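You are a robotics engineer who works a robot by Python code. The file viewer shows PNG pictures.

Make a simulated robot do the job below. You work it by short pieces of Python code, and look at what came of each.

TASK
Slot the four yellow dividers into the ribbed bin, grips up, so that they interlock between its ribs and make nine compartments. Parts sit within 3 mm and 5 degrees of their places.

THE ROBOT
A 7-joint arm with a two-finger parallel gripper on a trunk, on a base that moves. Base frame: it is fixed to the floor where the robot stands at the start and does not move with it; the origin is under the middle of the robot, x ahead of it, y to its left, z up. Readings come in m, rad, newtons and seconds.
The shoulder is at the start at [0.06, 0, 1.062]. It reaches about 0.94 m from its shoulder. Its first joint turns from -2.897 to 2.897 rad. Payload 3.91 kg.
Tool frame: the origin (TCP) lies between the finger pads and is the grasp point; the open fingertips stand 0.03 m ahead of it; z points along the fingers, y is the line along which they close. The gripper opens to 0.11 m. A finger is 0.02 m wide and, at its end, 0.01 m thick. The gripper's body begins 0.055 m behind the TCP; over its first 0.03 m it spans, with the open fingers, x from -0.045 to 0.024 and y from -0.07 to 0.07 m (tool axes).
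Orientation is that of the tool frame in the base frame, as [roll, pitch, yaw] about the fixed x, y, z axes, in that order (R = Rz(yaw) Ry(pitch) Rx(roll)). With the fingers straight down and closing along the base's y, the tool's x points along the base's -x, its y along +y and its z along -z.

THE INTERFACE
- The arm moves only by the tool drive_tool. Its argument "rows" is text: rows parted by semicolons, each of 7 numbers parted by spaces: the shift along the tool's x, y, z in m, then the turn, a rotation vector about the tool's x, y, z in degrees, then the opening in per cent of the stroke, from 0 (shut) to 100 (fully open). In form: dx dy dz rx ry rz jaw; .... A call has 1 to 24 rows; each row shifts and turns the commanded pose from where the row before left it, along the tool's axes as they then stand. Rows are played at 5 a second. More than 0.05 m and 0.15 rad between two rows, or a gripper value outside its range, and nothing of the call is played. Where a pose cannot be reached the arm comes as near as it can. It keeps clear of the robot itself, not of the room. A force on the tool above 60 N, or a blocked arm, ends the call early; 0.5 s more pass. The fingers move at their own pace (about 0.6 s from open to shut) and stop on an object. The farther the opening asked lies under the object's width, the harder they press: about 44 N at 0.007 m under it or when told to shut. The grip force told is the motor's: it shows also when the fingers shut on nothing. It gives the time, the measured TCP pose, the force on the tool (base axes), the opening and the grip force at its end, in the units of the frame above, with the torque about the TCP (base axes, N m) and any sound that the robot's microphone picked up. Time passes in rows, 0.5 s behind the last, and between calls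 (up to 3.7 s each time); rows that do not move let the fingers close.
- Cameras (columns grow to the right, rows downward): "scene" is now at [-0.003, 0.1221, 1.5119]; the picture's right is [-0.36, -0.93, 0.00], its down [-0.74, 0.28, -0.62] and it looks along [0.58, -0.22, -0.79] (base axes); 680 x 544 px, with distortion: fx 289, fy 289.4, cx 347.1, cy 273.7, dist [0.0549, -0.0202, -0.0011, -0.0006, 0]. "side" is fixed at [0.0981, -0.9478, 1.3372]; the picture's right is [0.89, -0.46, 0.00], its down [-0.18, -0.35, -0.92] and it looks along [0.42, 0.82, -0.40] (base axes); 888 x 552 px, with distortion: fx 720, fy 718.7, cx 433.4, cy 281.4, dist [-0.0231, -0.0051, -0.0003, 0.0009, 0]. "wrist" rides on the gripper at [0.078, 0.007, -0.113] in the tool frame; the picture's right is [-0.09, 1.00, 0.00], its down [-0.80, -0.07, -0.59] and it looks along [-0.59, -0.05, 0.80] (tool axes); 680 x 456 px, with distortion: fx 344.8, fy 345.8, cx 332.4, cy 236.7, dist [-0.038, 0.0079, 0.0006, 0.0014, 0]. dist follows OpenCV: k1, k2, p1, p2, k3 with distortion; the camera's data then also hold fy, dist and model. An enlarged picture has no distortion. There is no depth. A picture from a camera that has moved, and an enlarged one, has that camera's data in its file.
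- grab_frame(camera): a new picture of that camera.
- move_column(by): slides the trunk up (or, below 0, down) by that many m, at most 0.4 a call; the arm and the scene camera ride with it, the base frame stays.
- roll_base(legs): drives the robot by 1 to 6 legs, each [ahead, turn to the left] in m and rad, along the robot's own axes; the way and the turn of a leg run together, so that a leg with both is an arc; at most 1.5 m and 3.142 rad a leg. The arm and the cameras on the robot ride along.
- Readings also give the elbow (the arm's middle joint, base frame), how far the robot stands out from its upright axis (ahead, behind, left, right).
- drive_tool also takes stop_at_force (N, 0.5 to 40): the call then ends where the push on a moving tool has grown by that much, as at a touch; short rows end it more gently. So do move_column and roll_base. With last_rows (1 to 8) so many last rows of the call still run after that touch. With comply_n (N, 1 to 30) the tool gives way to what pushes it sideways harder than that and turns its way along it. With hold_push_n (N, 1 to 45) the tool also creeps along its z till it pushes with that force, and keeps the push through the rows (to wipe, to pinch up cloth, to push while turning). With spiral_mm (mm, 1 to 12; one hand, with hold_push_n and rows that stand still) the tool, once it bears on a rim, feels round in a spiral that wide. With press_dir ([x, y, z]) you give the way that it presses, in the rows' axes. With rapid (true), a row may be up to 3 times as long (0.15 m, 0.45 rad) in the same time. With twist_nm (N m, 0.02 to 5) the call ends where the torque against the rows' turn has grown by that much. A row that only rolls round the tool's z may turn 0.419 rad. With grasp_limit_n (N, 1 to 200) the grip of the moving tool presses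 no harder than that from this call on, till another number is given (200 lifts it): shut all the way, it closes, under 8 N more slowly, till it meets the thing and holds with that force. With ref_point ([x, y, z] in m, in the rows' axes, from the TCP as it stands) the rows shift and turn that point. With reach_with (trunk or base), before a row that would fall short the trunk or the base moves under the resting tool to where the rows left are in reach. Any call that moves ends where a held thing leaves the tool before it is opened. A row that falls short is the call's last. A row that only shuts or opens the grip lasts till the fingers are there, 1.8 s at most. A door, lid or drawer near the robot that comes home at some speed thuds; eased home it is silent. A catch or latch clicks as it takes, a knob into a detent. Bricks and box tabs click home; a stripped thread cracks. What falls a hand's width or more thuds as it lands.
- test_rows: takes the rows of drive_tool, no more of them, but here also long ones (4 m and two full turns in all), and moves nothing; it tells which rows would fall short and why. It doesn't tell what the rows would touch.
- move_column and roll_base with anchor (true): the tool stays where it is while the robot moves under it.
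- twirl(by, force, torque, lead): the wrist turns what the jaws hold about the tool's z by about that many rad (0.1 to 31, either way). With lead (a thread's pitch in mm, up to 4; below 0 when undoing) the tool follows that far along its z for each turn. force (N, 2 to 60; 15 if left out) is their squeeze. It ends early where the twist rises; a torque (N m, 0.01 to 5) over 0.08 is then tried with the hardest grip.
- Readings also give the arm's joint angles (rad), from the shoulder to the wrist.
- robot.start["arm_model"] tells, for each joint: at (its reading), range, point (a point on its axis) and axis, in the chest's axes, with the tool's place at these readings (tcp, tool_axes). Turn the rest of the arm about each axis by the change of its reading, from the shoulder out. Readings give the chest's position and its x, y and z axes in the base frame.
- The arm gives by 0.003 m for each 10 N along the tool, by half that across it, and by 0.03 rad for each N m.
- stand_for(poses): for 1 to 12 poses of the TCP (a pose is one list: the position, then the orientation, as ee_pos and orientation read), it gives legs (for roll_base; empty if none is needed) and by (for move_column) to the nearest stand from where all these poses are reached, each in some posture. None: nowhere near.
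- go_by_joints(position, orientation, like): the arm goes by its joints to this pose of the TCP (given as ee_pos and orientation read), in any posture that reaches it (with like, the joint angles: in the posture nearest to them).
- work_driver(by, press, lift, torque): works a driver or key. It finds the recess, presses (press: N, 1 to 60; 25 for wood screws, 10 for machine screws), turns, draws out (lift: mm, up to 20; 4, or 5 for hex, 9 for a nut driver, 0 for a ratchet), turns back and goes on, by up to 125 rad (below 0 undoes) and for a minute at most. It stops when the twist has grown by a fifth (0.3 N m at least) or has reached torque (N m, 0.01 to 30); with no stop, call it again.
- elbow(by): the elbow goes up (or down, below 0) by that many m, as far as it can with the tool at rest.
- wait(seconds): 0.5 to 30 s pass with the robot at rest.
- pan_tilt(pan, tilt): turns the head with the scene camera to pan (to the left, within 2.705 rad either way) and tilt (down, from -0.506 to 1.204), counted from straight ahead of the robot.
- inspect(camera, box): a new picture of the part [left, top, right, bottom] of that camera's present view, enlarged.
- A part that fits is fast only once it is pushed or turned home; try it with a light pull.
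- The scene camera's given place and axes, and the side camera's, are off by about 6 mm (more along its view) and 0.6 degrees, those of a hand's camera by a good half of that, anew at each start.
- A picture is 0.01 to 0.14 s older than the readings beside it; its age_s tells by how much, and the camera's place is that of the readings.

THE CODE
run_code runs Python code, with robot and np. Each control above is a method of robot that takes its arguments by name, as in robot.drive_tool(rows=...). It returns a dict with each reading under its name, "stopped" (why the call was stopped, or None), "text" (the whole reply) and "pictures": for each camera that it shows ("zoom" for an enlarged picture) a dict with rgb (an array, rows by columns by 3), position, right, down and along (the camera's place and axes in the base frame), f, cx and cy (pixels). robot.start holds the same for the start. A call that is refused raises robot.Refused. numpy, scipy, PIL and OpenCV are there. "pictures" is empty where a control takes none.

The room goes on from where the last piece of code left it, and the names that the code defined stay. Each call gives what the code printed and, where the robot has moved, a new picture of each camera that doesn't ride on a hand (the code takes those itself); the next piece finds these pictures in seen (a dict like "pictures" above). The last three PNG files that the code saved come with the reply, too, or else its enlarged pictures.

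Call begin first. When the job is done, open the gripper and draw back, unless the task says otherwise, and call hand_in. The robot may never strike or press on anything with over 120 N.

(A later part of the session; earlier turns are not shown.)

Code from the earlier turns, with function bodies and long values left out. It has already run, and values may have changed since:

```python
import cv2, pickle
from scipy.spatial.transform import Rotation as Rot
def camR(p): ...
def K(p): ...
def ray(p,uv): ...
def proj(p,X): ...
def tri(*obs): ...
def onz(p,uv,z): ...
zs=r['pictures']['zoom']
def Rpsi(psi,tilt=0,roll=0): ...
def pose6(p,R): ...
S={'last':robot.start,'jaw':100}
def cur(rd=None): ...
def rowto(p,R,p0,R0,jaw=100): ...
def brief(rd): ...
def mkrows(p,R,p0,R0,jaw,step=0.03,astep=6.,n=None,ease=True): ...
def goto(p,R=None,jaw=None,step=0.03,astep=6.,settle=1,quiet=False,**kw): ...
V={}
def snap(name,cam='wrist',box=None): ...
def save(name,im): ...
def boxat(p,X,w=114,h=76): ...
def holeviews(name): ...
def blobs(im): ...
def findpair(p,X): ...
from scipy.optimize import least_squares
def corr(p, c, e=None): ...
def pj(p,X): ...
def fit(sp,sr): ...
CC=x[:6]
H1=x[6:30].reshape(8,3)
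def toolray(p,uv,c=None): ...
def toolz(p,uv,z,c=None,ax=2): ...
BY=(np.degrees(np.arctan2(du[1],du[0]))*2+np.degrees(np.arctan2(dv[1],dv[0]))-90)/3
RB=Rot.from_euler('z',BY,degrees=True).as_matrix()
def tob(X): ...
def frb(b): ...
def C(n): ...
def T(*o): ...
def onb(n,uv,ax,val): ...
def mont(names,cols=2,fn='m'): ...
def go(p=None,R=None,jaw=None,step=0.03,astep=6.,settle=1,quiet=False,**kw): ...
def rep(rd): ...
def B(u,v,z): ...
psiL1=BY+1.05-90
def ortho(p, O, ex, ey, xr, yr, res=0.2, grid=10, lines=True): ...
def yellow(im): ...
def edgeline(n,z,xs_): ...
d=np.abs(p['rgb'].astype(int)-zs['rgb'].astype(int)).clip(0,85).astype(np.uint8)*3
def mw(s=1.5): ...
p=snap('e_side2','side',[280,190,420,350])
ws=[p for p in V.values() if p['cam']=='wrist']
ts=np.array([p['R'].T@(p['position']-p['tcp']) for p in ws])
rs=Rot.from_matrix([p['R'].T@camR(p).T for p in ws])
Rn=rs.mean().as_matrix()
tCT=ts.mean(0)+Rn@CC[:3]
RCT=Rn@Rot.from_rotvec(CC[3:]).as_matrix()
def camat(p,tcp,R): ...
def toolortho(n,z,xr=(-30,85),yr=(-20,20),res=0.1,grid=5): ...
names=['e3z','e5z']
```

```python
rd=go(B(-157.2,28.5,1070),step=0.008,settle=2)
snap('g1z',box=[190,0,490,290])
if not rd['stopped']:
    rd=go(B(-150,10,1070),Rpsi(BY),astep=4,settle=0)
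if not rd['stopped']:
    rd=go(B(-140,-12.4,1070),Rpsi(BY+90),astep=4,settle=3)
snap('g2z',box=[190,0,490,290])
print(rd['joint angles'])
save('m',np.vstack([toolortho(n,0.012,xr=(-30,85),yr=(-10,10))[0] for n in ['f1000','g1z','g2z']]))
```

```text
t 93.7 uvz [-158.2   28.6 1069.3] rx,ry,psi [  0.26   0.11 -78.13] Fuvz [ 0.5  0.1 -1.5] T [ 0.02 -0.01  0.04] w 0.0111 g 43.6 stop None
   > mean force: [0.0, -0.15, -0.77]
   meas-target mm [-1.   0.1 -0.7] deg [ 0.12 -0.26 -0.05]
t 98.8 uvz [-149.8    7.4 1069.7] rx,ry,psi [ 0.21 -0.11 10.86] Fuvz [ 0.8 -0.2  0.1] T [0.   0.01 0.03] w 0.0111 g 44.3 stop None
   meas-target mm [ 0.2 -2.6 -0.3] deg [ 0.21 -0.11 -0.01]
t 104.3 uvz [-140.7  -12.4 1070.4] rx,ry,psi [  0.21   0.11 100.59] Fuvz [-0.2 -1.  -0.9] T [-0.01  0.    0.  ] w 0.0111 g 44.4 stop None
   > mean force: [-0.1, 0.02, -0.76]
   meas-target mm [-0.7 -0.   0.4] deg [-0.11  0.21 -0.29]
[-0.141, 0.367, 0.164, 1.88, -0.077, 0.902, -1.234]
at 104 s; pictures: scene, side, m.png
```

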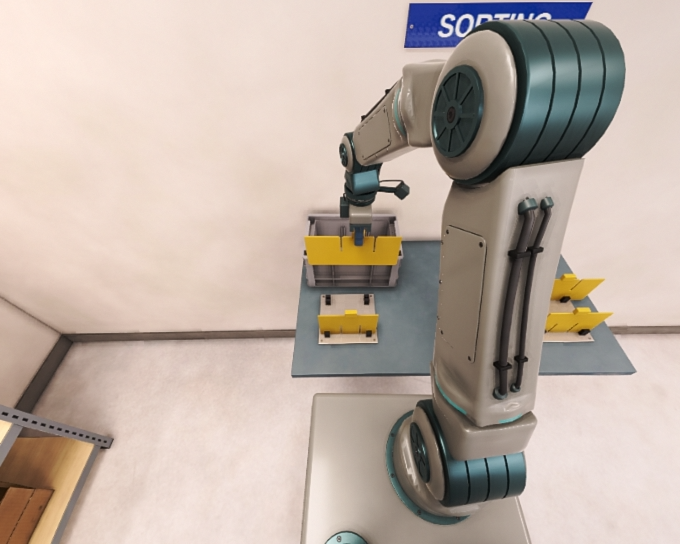

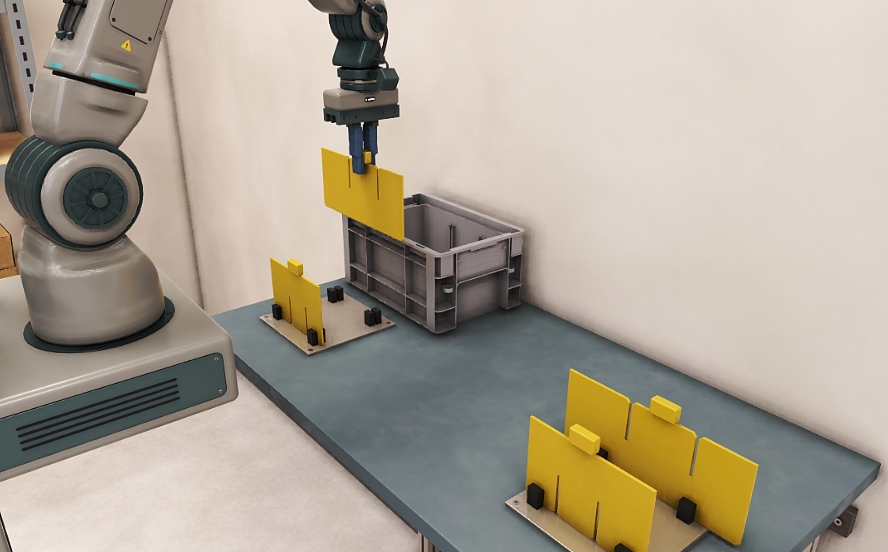

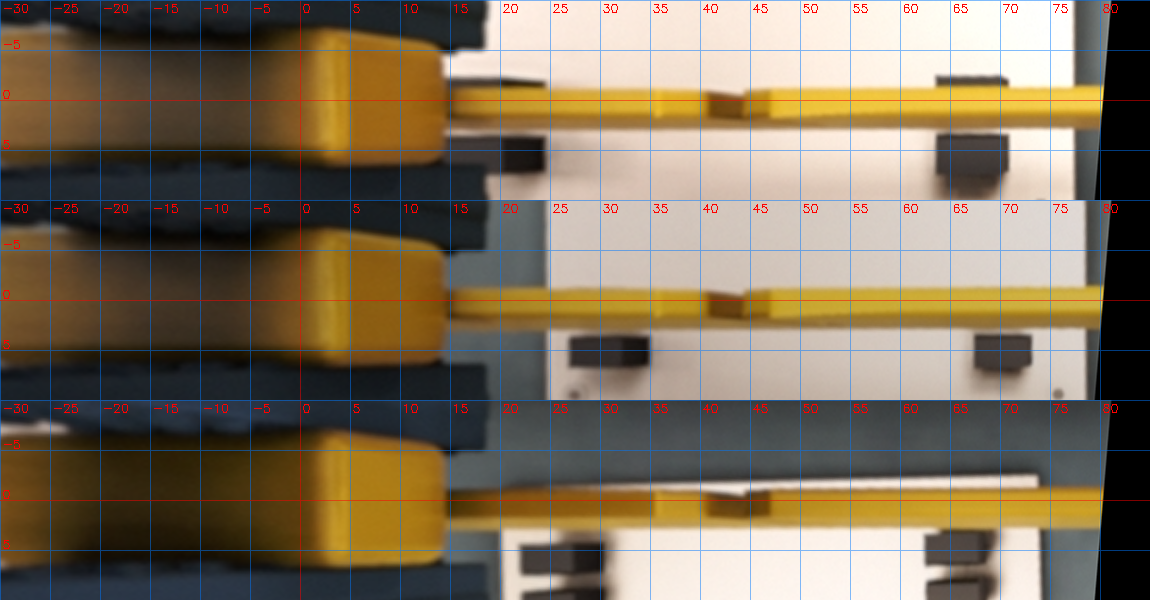

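```python
HB=tob(H1)
def locate(tag,show=False):
    """TCP pose in the bin frame from the rim holes"""
    p0,R0=S['cmd'];full=snap(tag);obs=[];ims=[]
    for k in range(4):
        c=camat(full,p0,R0);X=frb(HB[2*k:2*k+2]);b,ok=boxat(c,X)
        if not ok or proj(c,X)[:,1].max()>285:continue
        z=snap(tag+'_k%d'%k,box=b);f=findpair(camat(z,p0,R0),X);im=z['rgb'].copy()
        if f is not None:
            for j in(0,1):obs.append((z,X[j],f[j]));cv2.circle(im,tuple(int(x) for x in f[j]),22,(0,255,0),2)
        ims.append(im)
    if show and ims:mont(ims,fn='loc')
    if len(obs)<4: print('too few holes',len(obs));return None
    def res(e):
        R=Rot.from_rotvec(RB@e[3:]).as_matrix()@R0;p=p0+RB@e[:3]
        return np.r_[np.ravel([pj(camat(z,p,R),X)[0]-u for z,X,u in obs])/0.8,e[:3]/[0.01,0.01,0.002],e[3:]/[0.003,0.003,0.03]]
    s=least_squares(res,np.zeros(6),x_scale=1e-3);e=s.x
    print('locate n',len(obs),'rms',round(0.8*np.sqrt(np.mean(s.fun[:2*len(obs)]**2)),2),'true-cmd uvz',(e[:3]*1e3).round(2),'deg',np.degrees(e[3:]).round(2),'=> uvz',(tob(p0)*1e3+e[:3]*1e3).round(1))
    return p0+RB@e[:3],Rot.from_rotvec(RB@e[3:]).as_matrix()@R0
go(B(20.1,-13.1,1070),step=0.012,settle=0,quiet=True)
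go(B(20.1,-13.1,1055),step=0.005,settle=3)
loc=locate('h1',True)
snap('h1s','scene',[295,175,415,271]);snap('h1d','side',[350,130,540,270])
save('m',V['h1s']['rgb']);save('m2',V['h1d']['rgb'])
```

```text
t 109.0 uvz [  17.8  -13.9 1053.9] rx,ry,psi [  0.21   0.11 100.59] Fuvz [ 0.1  0.9 -1.1] T [-0.02  0.01 -0.01] w 0.0111 g 44.3 stop None
   > mean force: [0.01, 0.34, -0.61]
   meas-target mm [-2.3 -0.8 -1.1] deg [-0.11  0.21 -0.29]
locate n 8 rms 0.23 true-cmd uvz [-1.22 -0.27 -0.15] deg [-0.11  0.15 -0.36] => uvz [  18.9  -13.4 1054.9]
at 109 s; pictures: scene, side, loc.png, m.png, m2.png
```

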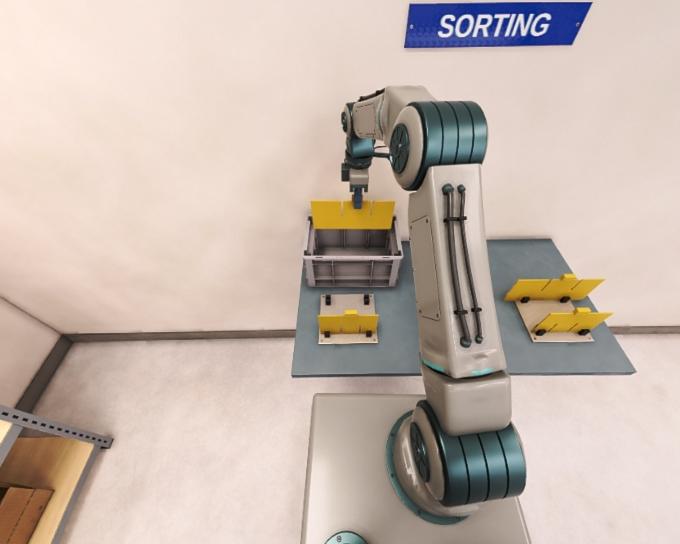

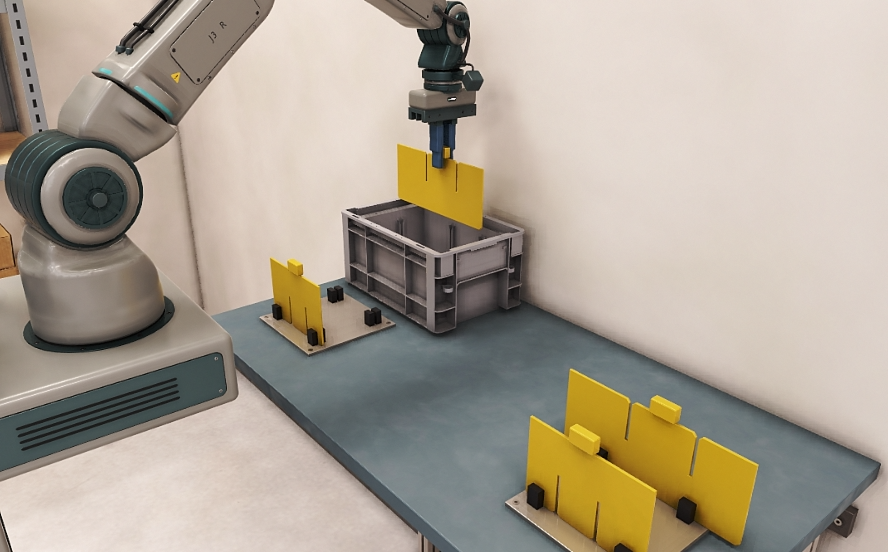

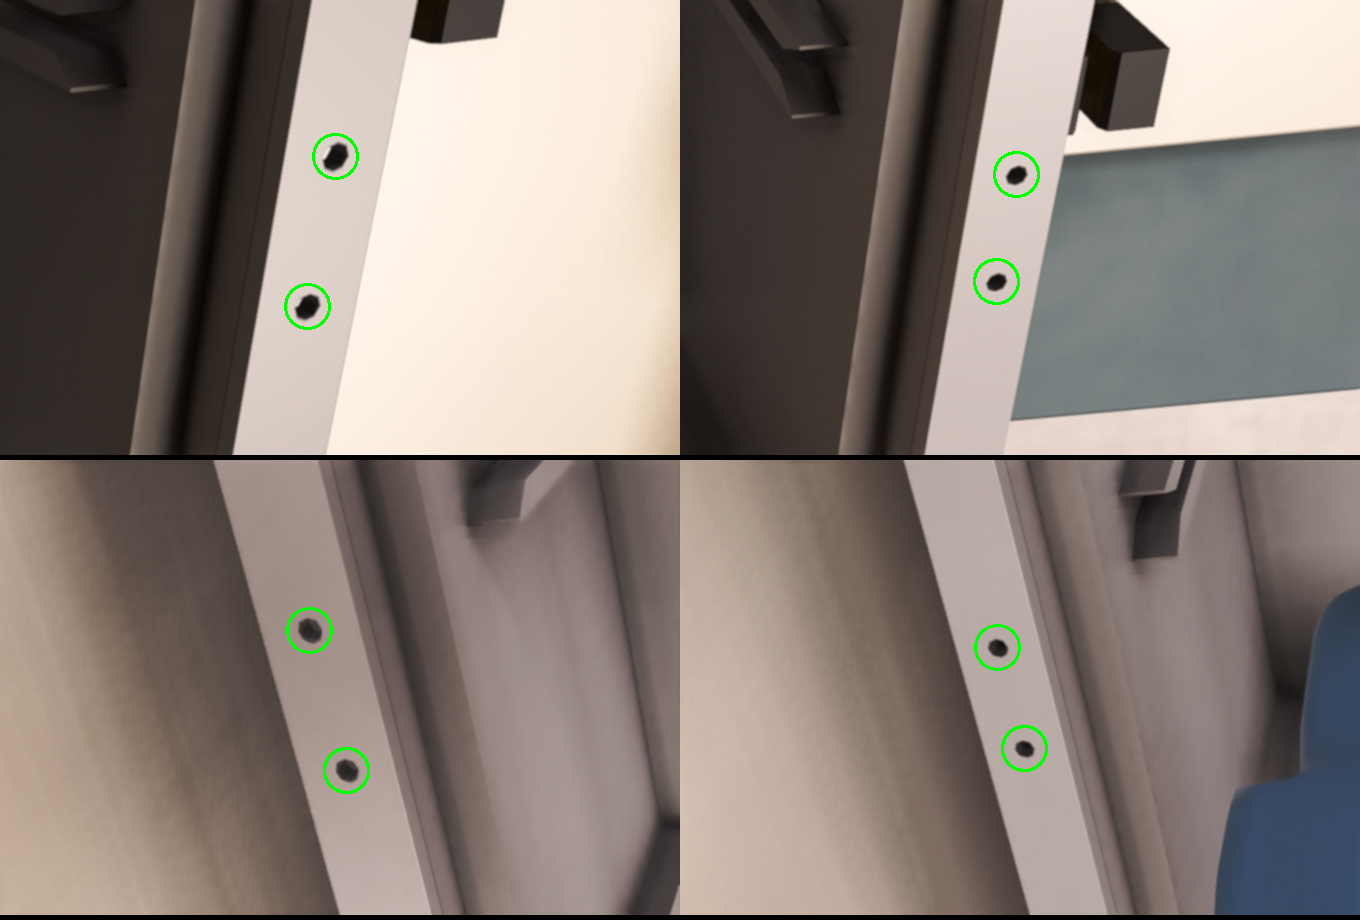

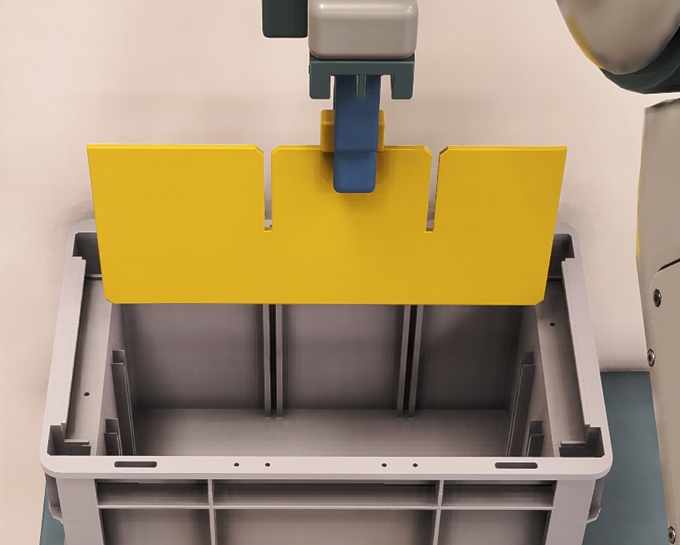

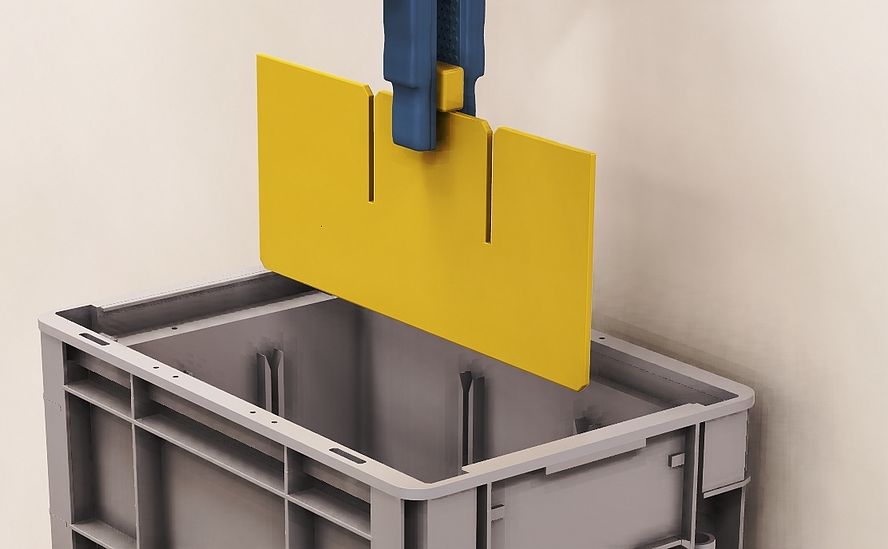

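```python
def fitcam(p,pts,uvs,sp=0.006,sr=0.012):
    pts=np.array(pts);uvs=np.array(uvs,float)
    def res(c): return np.r_[((pj(corr(p,c),pts)-uvs)/0.7).ravel(),c[:3]/sp,c[3:]/sr]
    s=least_squares(res,np.zeros(6),x_scale=1e-3);print('fitcam',(s.x*1e3).round(1),'res',(s.fun[:-6]*0.7).round(1));return s.x
p=V['h1s']
pts=[frb(HB[3]),frb(HB[2]),frb(HB[1]),frb(HB[0]),B(74,29.4,787.5),B(74,-54.3,787.5)]
cs=fitcam(p,pts,[(236.5,465),(267.7,465),(384,465.2),(415,465.4),(274,416.5),(406,416.5)])
q=corr(p,cs)
def onbq(q,uv,ax,val):
    o,v=ray(q,uv);o=tob(o);v=v@RB;return ((o+v*(val/1e3-o[ax])/v[ax])*1e3).round(1)
for uv in[(87,149),(567,151),(105,298),(543,299),(111,303),(537,304),(268.3,231),(429.7,232)]:print(uv,onbq(q,uv,0,17.2))
im=ortho(q,B(17.2,0,0),-RB[:,1],-RB[:,2],(-135,135),(-1070,-900),0.2,10)[0];save('m',im)
```

```text
fitcam [ 2.3  9.6  9.1 -1.8 -8.  -8.6] res [ 0.2  0.1  0.   0.2 -0.1  0.1 -0.1 -0.1  0.7 -0.3 -0.8 -0.1]
(87, 149) [  17.2  119.6 1041.9]
(567, 151) [  17.2 -119.6 1041. ]
(105, 298) [ 17.2 119.8 941.9]
(543, 299) [  17.2 -119.4  941.6]
(111, 303) [ 17.2 116.9 938.3]
(537, 304) [  17.2 -116.5  937.9]
(268.3, 231) [ 17.2  30.  989.3]
(429.7, 232) [ 17.2 -54.5 988.7]
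at 109 s; pictures: m.png
```

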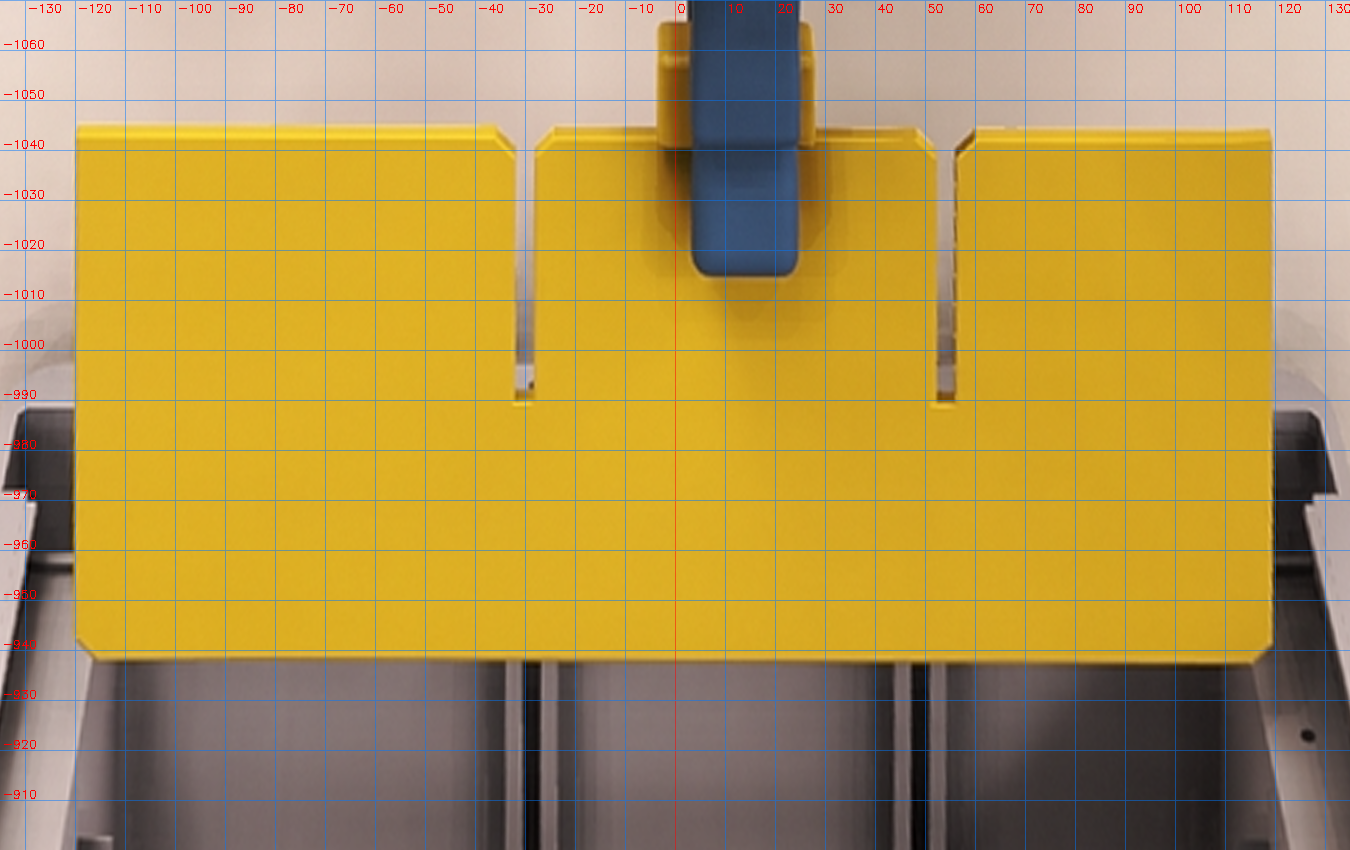

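```python
Ri=Rpsi(BY+90+0.1)
go(B(21.5,-13.2,1045),Ri,step=0.005,settle=1,quiet=True)
rd=go(B(21.5,-13.2,1016),step=0.003,settle=3,stop_at_force=3)
loc=locate('h2')
snap('h2s','scene',[295,185,415,281]);snap('h2d','side',[390,190,510,265])
save('m',V['h2s']['rgb']);save('m2',V['h2d']['rgb'])
```

```text
t 112.8 uvz [  20.1  -13.2 1014.9] rx,ry,psi [  0.21   0.11 100.99] Fuvz [-0.2  0.1 -0.4] T [-0.03  0.02  0.  ] w 0.0111 g 43.9 stop None
   > mean force: [0.15, 0.03, -0.95]
   meas-target mm [-1.4  0.  -1.1] deg [-0.11  0.21  0.02]
locate n 8 rms 0.23 true-cmd uvz [-1.05  0.16 -0.22] deg [-0.24  0.16  0.02] => uvz [  20.4  -13.  1015.8]
at 113 s; pictures: scene, side, m.png, m2.png
```

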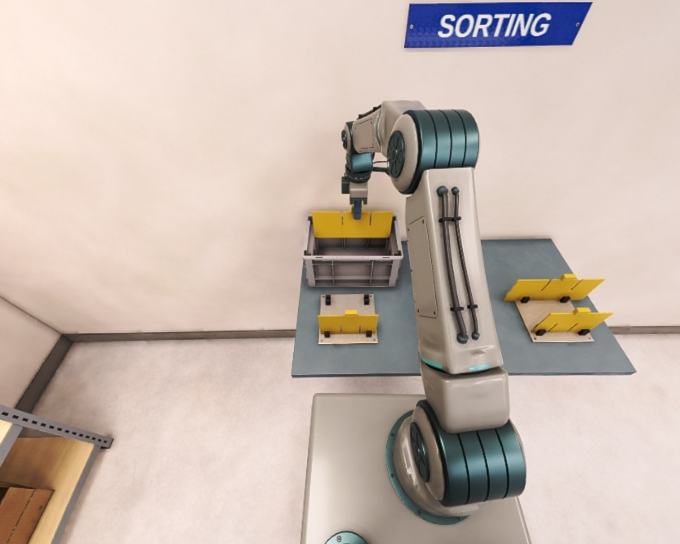

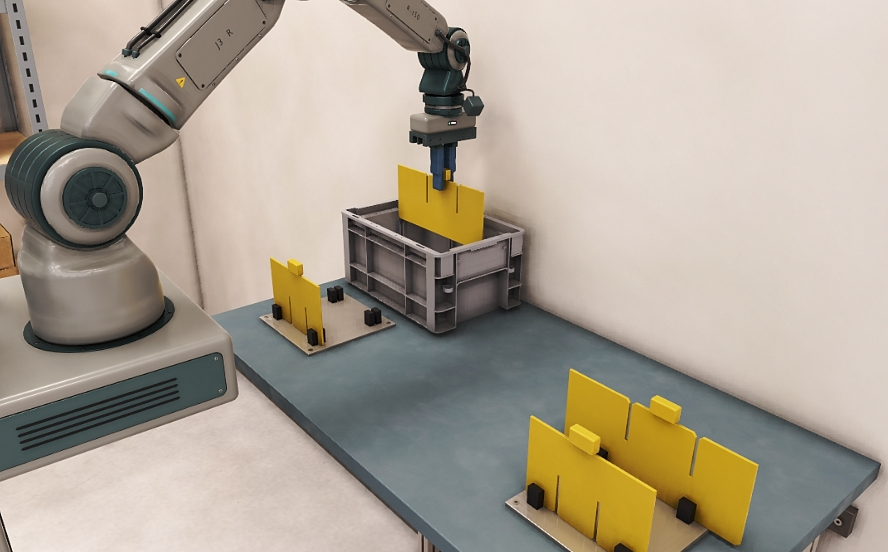

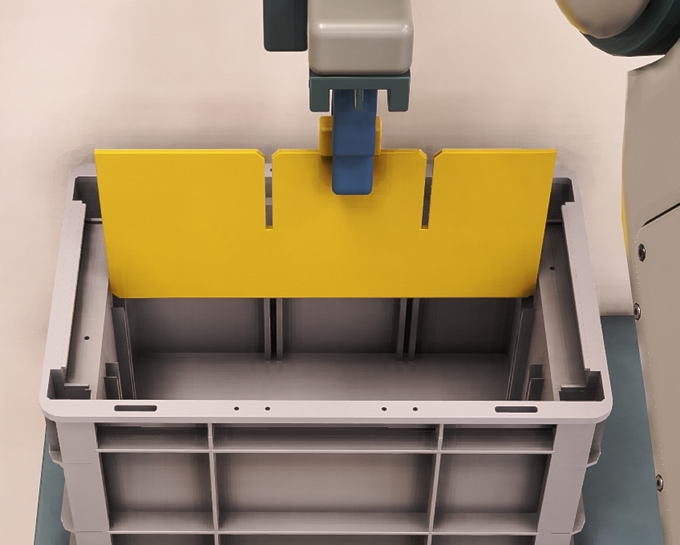

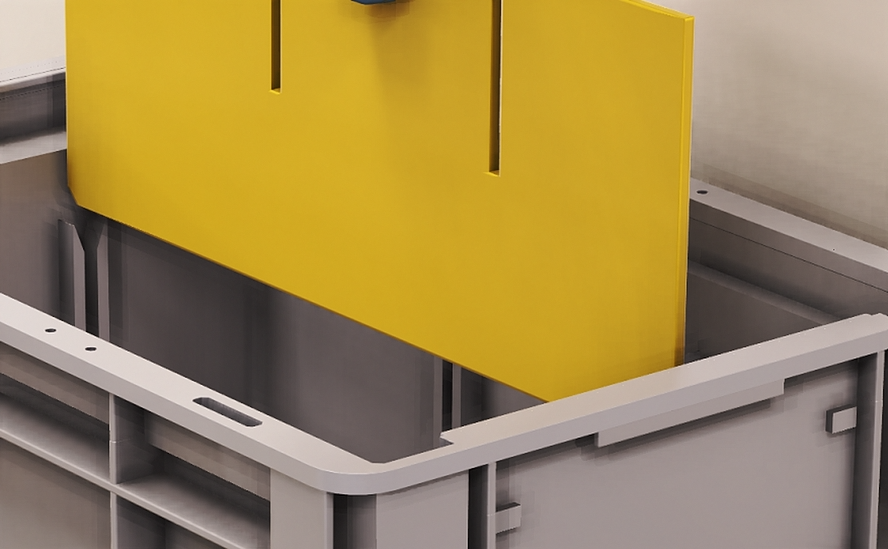

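```python
for z in(995,960):
    rd=go(B(21.4,-13.2,z),step=0.003,settle=3,stop_at_force=4)
    if rd['stopped']:break
loc=locate('h3')
snap('h3s','scene',[295,185,415,281]);snap('h3d','side',[390,190,510,265])
save('m',V['h3s']['rgb']);save('m2',V['h3d']['rgb'])
```

```text
t 115.2 uvz [ 19.8 -14.2 994.3] rx,ry,psi [  0.21   0.11 100.99] Fuvz [ 0.2 -0.4 -0.7] T [-0.02  0.04  0.  ] w 0.0111 g 44.0 stop None
   > mean force: [-0.47, -0.25, -1.21]
   meas-target mm [-1.6 -1.  -0.7] deg [-0.11  0.21  0.02]
t 118.4 uvz [ 21.1 -14.6 959.7] rx,ry,psi [  0.21   0.11 100.99] Fuvz [-0.  -0.6 -1.1] T [ 0.03  0.03 -0.03] w 0.0111 g 43.9 stop None
   > mean force: [-0.03, -0.09, -0.45]
   meas-target mm [-0.3 -1.4 -0.3] deg [-0.11  0.21  0.02]
too few holes 2
at 118 s; pictures: scene, side, m.png, m2.png
```

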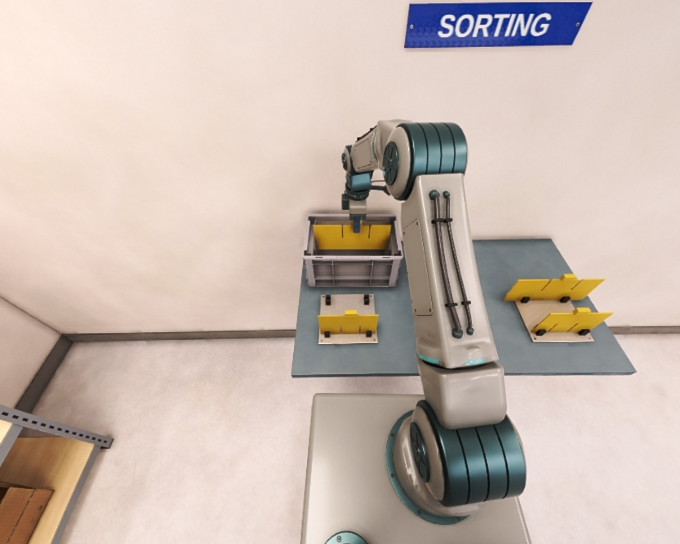

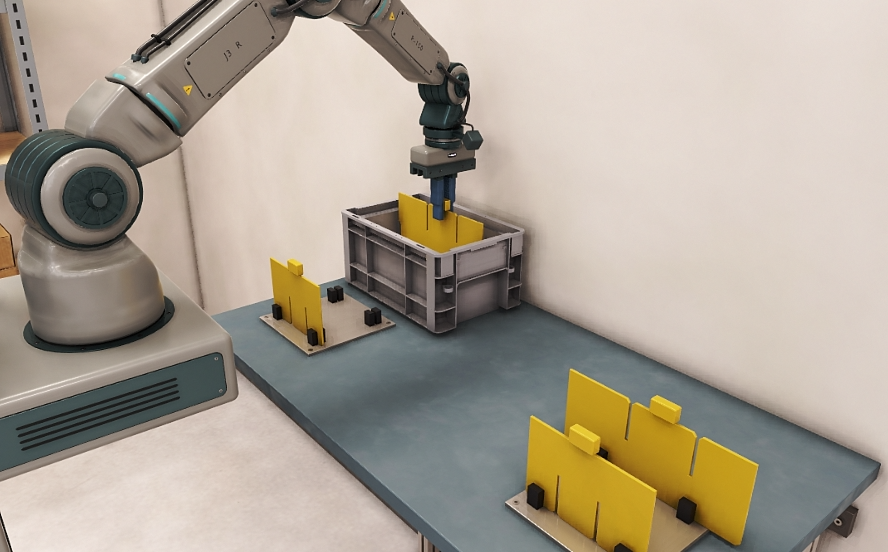

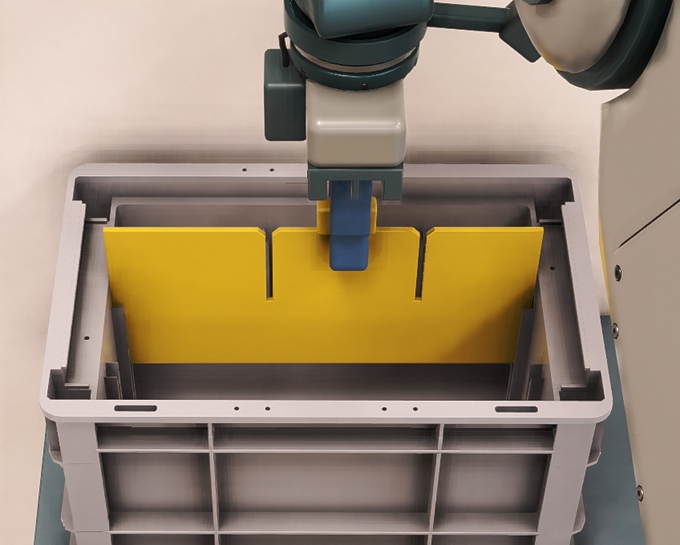

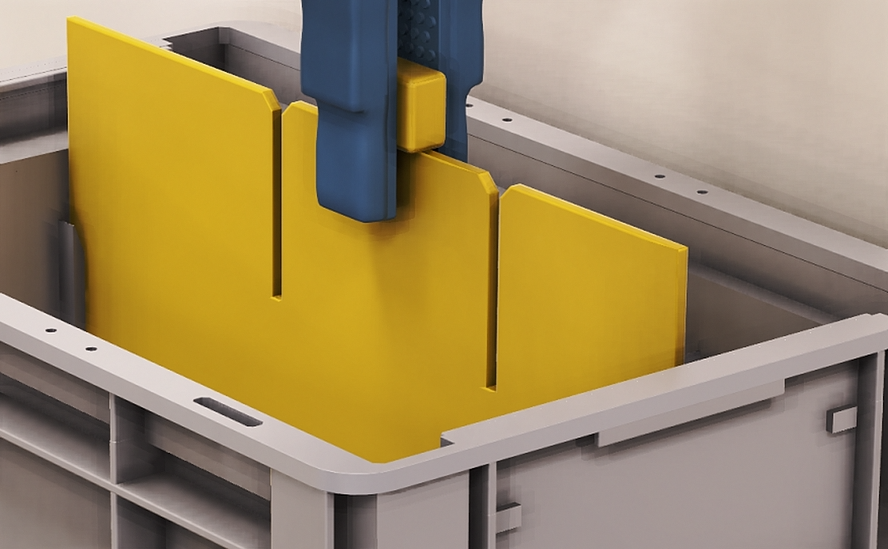

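```python
rd=go(B(21.4,-13.2,910),step=0.003,settle=3,stop_at_force=4)
if not rd['stopped']:
    rd=go(B(21.4,-13.2,901),step=0.001,settle=2,stop_at_force=3)
mw(1)
snap('h4z',box=[190,0,490,290]);snap('h4')
save('m',np.vstack([toolortho(n,0.012,xr=(-30,85),yr=(-10,10))[0] for n in ['g2z','h4z']]))
snap('h4s','scene',[295,195,415,291]);save('m2',V['h4s']['rgb'])
```

```text
t 122.6 uvz [ 20.1 -13.9 911.6] rx,ry,psi [  0.21   0.23 100.99] Fuvz [-1.2  0.4  0.1] T [-0.01  0.01 -0.03] w 0.0111 g 43.8 stop None
   > mean force: [-0.89, -0.38, -0.55]
   meas-target mm [-1.3 -0.7  1.6] deg [-0.23  0.21  0.02]
t 125.4 uvz [ 20.9 -14.8 903.8] rx,ry,psi [  0.09   0.11 100.99] Fuvz [-0.4  0.1  0.8] T [ 0.02 -0.   -0.04] w 0.0111 g 43.9 stop stopped in row 11: the force on the tool changed by as much as was asked; the commanded pose now lies on the row's line, as far along as the tool got
   > stopped in row 11: the force on the tool changed by as much as was asked; the commanded pose now lies on the row's line, as far along as the tool got
   meas-target mm [-0.5 -1.6  2.8] deg [-0.11  0.09  0.02]
t 126.4 uvz [ 20.9 -14.8 903.8] rx,ry,psi [  0.09   0.11 100.99] Fuvz [-0.8  0.2  0.4] T [ 0.   -0.03 -0.01] w 0.0111 g 44.0 stop None
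   > mean force: [-0.35, -0.13, 0.32]
at 126 s; pictures: scene, side, m.png, m2.png
```

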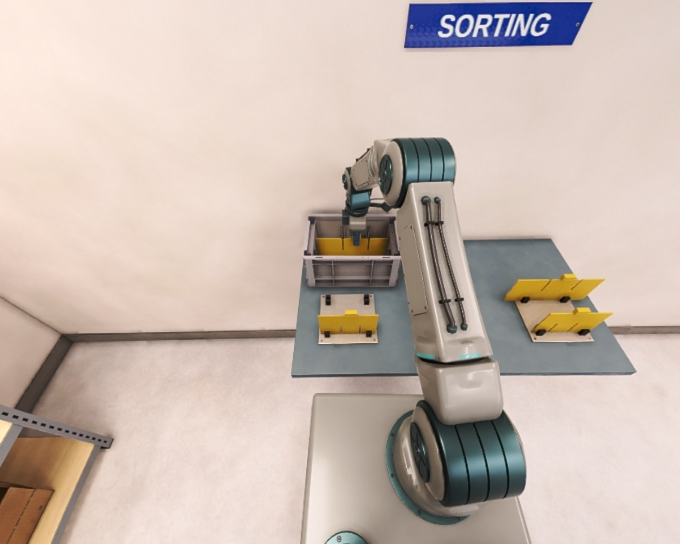

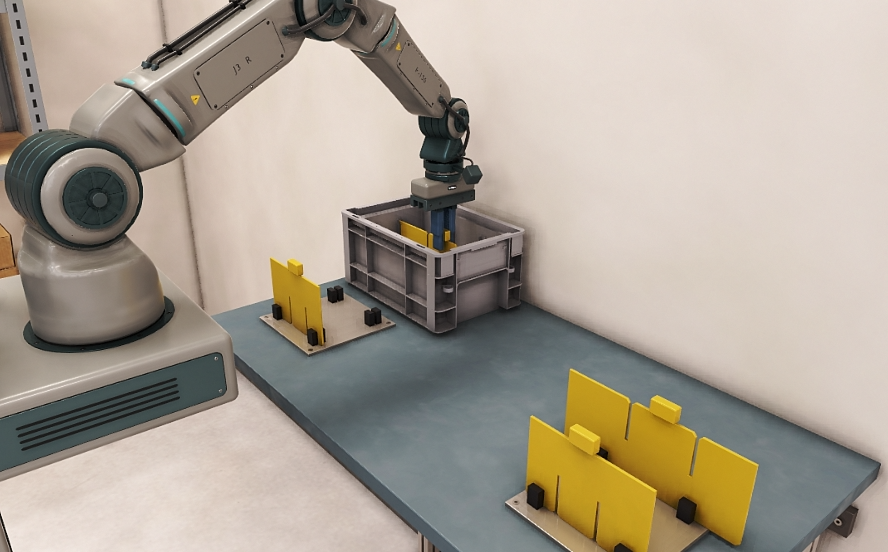

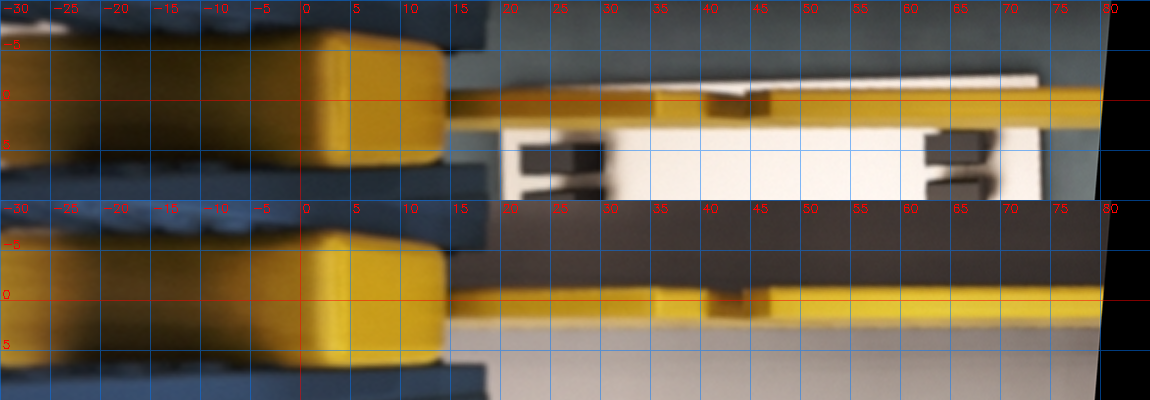

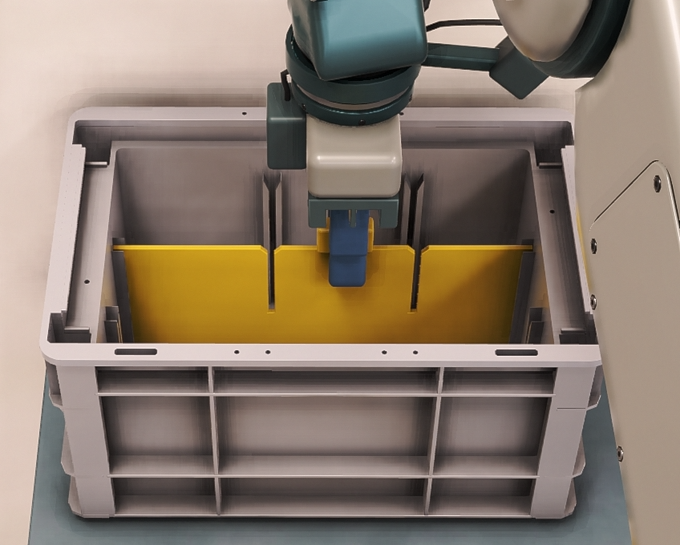

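```python
S['cmd']=(B(21.4,-13.2,904.2),Ri)
def go(p=None,R=None,jaw=None,step=0.03,astep=6.,settle=1,quiet=False,**kw):
    p0,R0=S['cmd']
    if R is None:R=R0
    if p is None:p=p0
    p=np.array(p,float)
    if jaw is None: jaw=S['jaw']
    S['jaw']=jaw
    rows=mkrows(p,R,p0,R0,jaw,step,astep)+['0 0 0 0 0 0 %.1f'%jaw]*settle
    for i in range(0,len(rows),24):
        rd=robot.drive_tool(rows=';'.join(rows[i:i+24]),**kw);S['last']=rd
        if rd['stopped']:break
    pm,Rm=cur()
    if not rd['stopped']:S['cmd']=(p,R)
    elif "row's line" in rd['stopped'] and np.linalg.norm(p-p0)>1e-6:
        t=(pm-p0)@(p-p0)/np.sum((p-p0)**2);S['cmd']=(p0+t*(p-p0),R0@Rot.from_rotvec(Rot.from_matrix(R0.T@R).as_rotvec()*t).as_matrix())
    else:S['cmd']=(pm,Rm)
    if not quiet or rd['stopped']:
        rep(rd);print('   meas-target mm',((pm-p)@RB*1e3).round(1),'deg',(Rot.from_matrix(Rm@R.T).as_rotvec(degrees=True)@RB).round(2))
    return rd
go(jaw=24,settle=3)
go(B(21.4,-13.2,960),step=0.005,stop_at_force=5)
go(B(10,-13.2,1050),step=0.02,jaw=100,settle=2)
locate('h5')
snap('h5s','scene',[295,195,415,291]);save('m2',V['h5s']['rgb'])
print(tob([0.614,-0.483,0.92])*1e3,tob([0.599,-0.345,0.89])*1e3,tob([0.639,-0.586,0.89])*1e3)
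go(B(-80,-150,1060),Rpsi(BY+45),quiet=True)
go(B(-200,-600,1040),Rpsi(BY))
snap('i1');save('m',V['i1']['rgb'])
print(S['last']['joint angles'])
```

```text
t 127.3 uvz [ 21.1 -14.7 903.6] rx,ry,psi [  0.21   0.11 100.99] Fuvz [-0.4 -0.   0.1] T [0.01 0.01 0.02] w 0.0261 g 0.0 stop None
   > mean force: [-0.12, 0.0, 0.11]
   meas-target mm [-0.3 -1.5 -0.6] deg [-0.11  0.21  0.02]
t 130.2 uvz [ 21.3 -14.3 958. ] rx,ry,psi [  0.09   0.11 100.99] Fuvz [ 0.4 -0.4 -0.9] T [0.   0.01 0.04] w 0.0261 g 0.0 stop None
   meas-target mm [-0.1 -1.1 -2. ] deg [-0.11  0.09  0.02]
t 131.8 uvz [   9.9  -13.1 1047.4] rx,ry,psi [  0.09   0.11 100.99] Fuvz [-0.1  0.2  0. ] T [-0.02 -0.02  0.  ] w 0.1101 g 0.1 stop None
   > mean force: [-0.01, -0.19, 0.08]
   meas-target mm [-0.1  0.1 -2.6] deg [-0.11  0.09  0.02]
locate n 6 rms 0.26 true-cmd uvz [-0.46  0.1  -1.88] deg [-0.15  0.11 -0.13] => uvz [   9.5  -13.1 1048.1]
[-153.3824 -613.7091  920.    ] [-142.0802 -475.3572  890.    ] [-148.2615 -719.5759  890.    ]
t 137.7 uvz [-200.6 -601.4 1040.3] rx,ry,psi [-0.15  0.29 10.98] Fuvz [ 0.5 -1.   0.1] T [-0.01 -0.01  0.  ] w 0.1101 g 0.0 stop None
   meas-target mm [-0.6 -1.4  0.3] deg [-0.15  0.29  0.1 ]
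[0.686, 0.75, -0.291, 1.333, 0.218, 1.089, -1.016]
at 138 s; pictures: scene, side, m2.png, m.png
```

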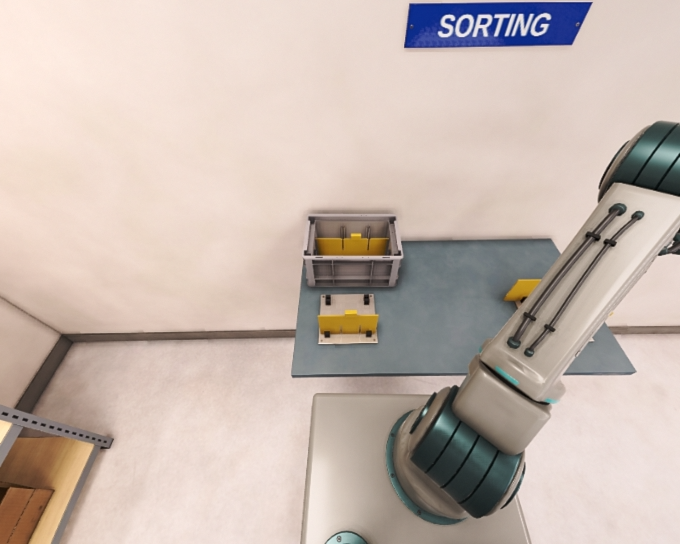

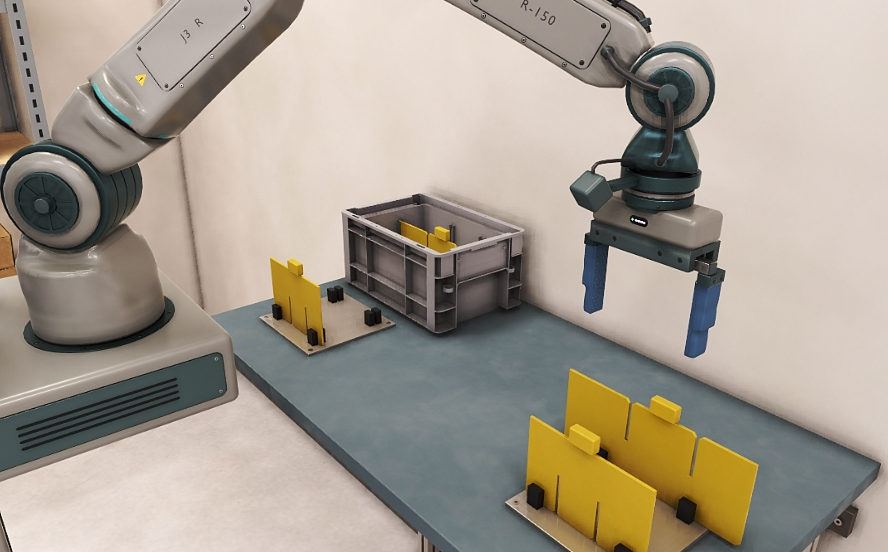

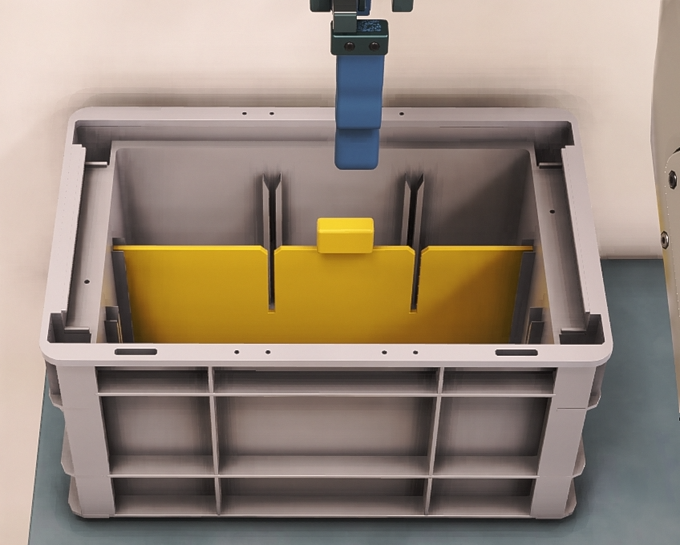

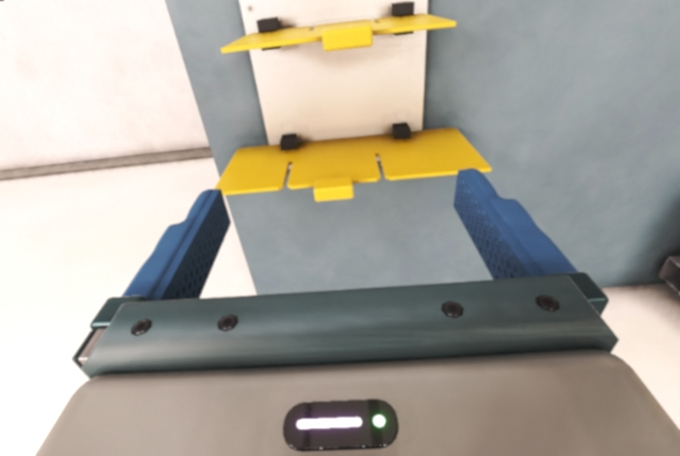

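```python
S['cmd']=(S['cmd'][0]+[0,0,-0.0015],S['cmd'][1])
def snapc(name,box=None):
    p=snap(name,box=box);p['cmdp']=S['cmd'][0].copy();return p
def CW(n):
    p=V[n];pc=np.array(p['position'])-p['R']@ts.mean(0)
    tcp=0.5*p['cmdp']+0.25*p['tcp']+0.25*pc
    return camat(p,tcp,p['R'])
def bortho(n,z,ur,vr,res=0.2,grid=10):
    # columns along +v, rows along +u (as in the wrist picture at psi=BY)
    return ortho(CW(n),B(0,0,z),RB[:,1],RB[:,0],vr,ur,res,grid)[0]
go(B(-165,-600,1020),Rpsi(BY),settle=2)
snapc('i2',box=[165,70,520,190])
go(B(-245,-600,1020),Rpsi(BY),settle=2)
snapc('i3',box=[190,60,490,260])
save('m',np.vstack([bortho('i2',892,(-185,-125),(-740,-460)),bortho('i3',892,(-290,-220),(-740,-460))]))
mont(['i2','i3'],fn='m2')
```

```text
t 138.6 uvz [-164.6 -600.9 1021.3] rx,ry,psi [-0.15  0.29 10.98] Fuvz [0.3 0.1 0.1] T [-0.   -0.02  0.  ] w 0.1101 g 0.1 stop None
   > mean force: [0.33, -0.15, 0.19]
   meas-target mm [ 0.4 -0.9  1.3] deg [-0.15  0.29  0.1 ]
t 139.6 uvz [-246.1 -601.1 1022. ] rx,ry,psi [-0.26  0.17 10.98] Fuvz [ 0.1 -0.  -0.7] T [-0.   -0.01 -0.02] w 0.1101 g 0.0 stop None
   > mean force: [-0.49, 0.12, -0.14]
   meas-target mm [-1.1 -1.1  2. ] deg [-0.26  0.17  0.1 ]
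at 140 s; pictures: scene, side, m.png, m2.png
```

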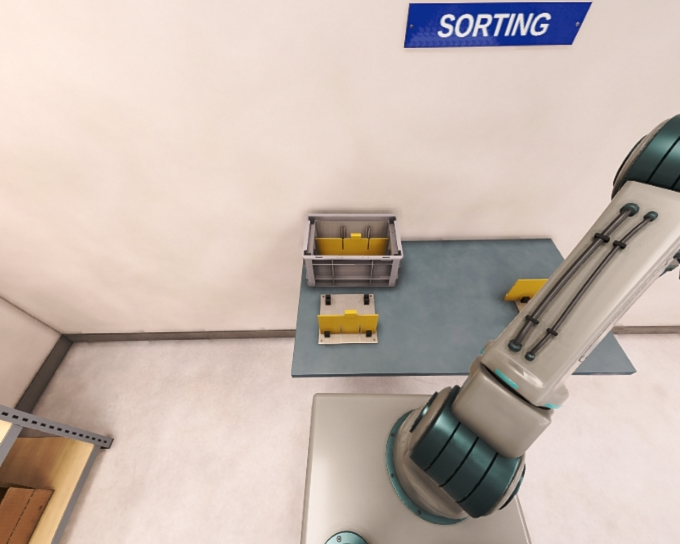

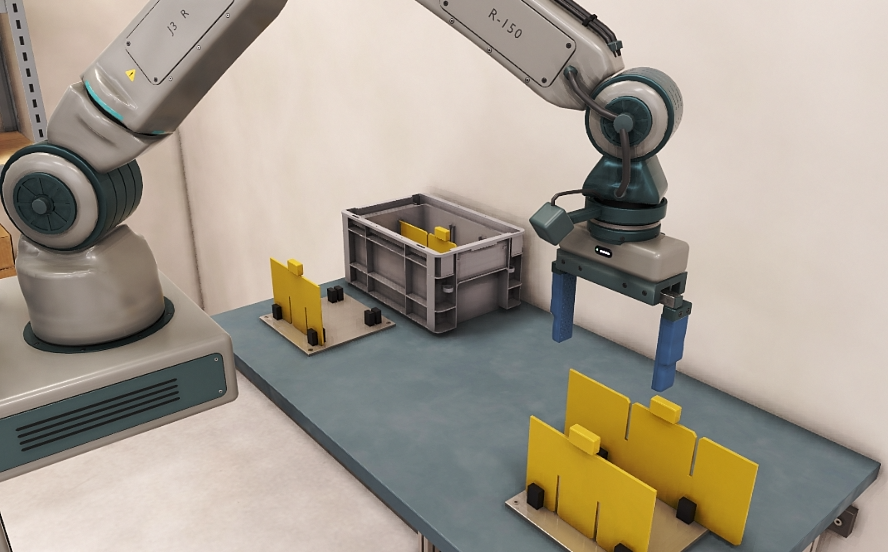

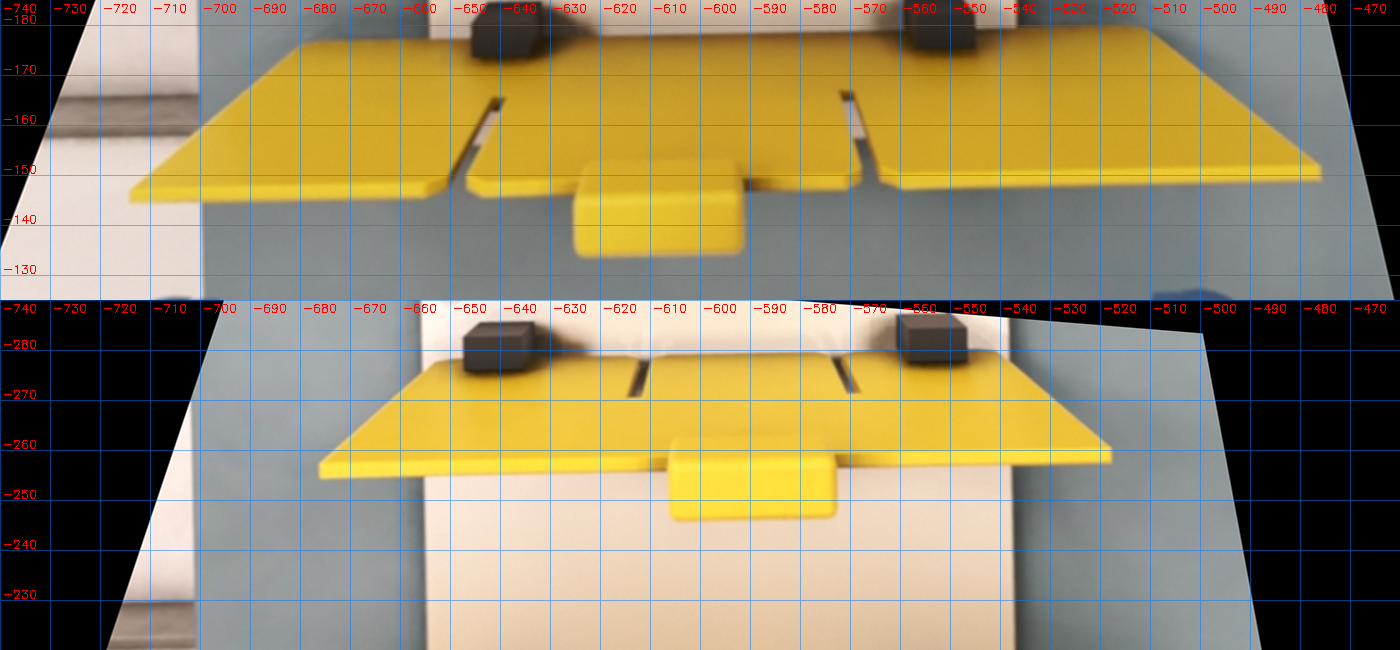

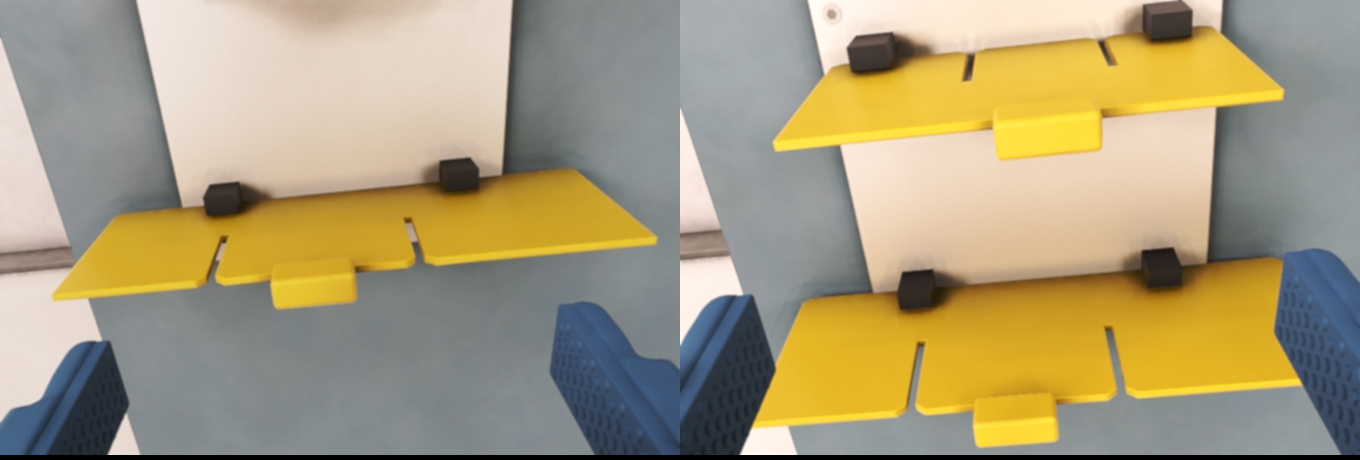

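```python
S['cmd']=(S['cmd'][0]+[0,0,0.001],S['cmd'][1])
RL2=Rpsi(BY+1.05+90)
go(B(-148.1,-607.4,1000),RL2,jaw=32,quiet=True)
go(B(-148.1,-607.4,950),step=0.015,settle=2)
print(S['last']['joint angles'])
snap('j1z',box=[190,0,490,290])
save('m',np.vstack([toolortho('j1z',0.058,xr=(-50,85))[0],toolortho('j1z',0.040,xr=(-50,85))[0]]))
```

```text
t 144.6 uvz [-149.  -608.9  950.8] rx,ry,psi [  0.38   0.34 102.02] Fuvz [0.1 1.5 0.1] T [0.03 0.03 0.01] w 0.0348 g 0.1 stop None
   > mean force: [0.14, -0.09, 0.1]
   meas-target mm [-0.9 -1.5  0.8] deg [-0.35  0.37  0.1 ]
[0.846, 0.958, 0.077, 1.176, -0.086, 1.012, -2.356]
at 145 s; pictures: scene, side, m.png
```

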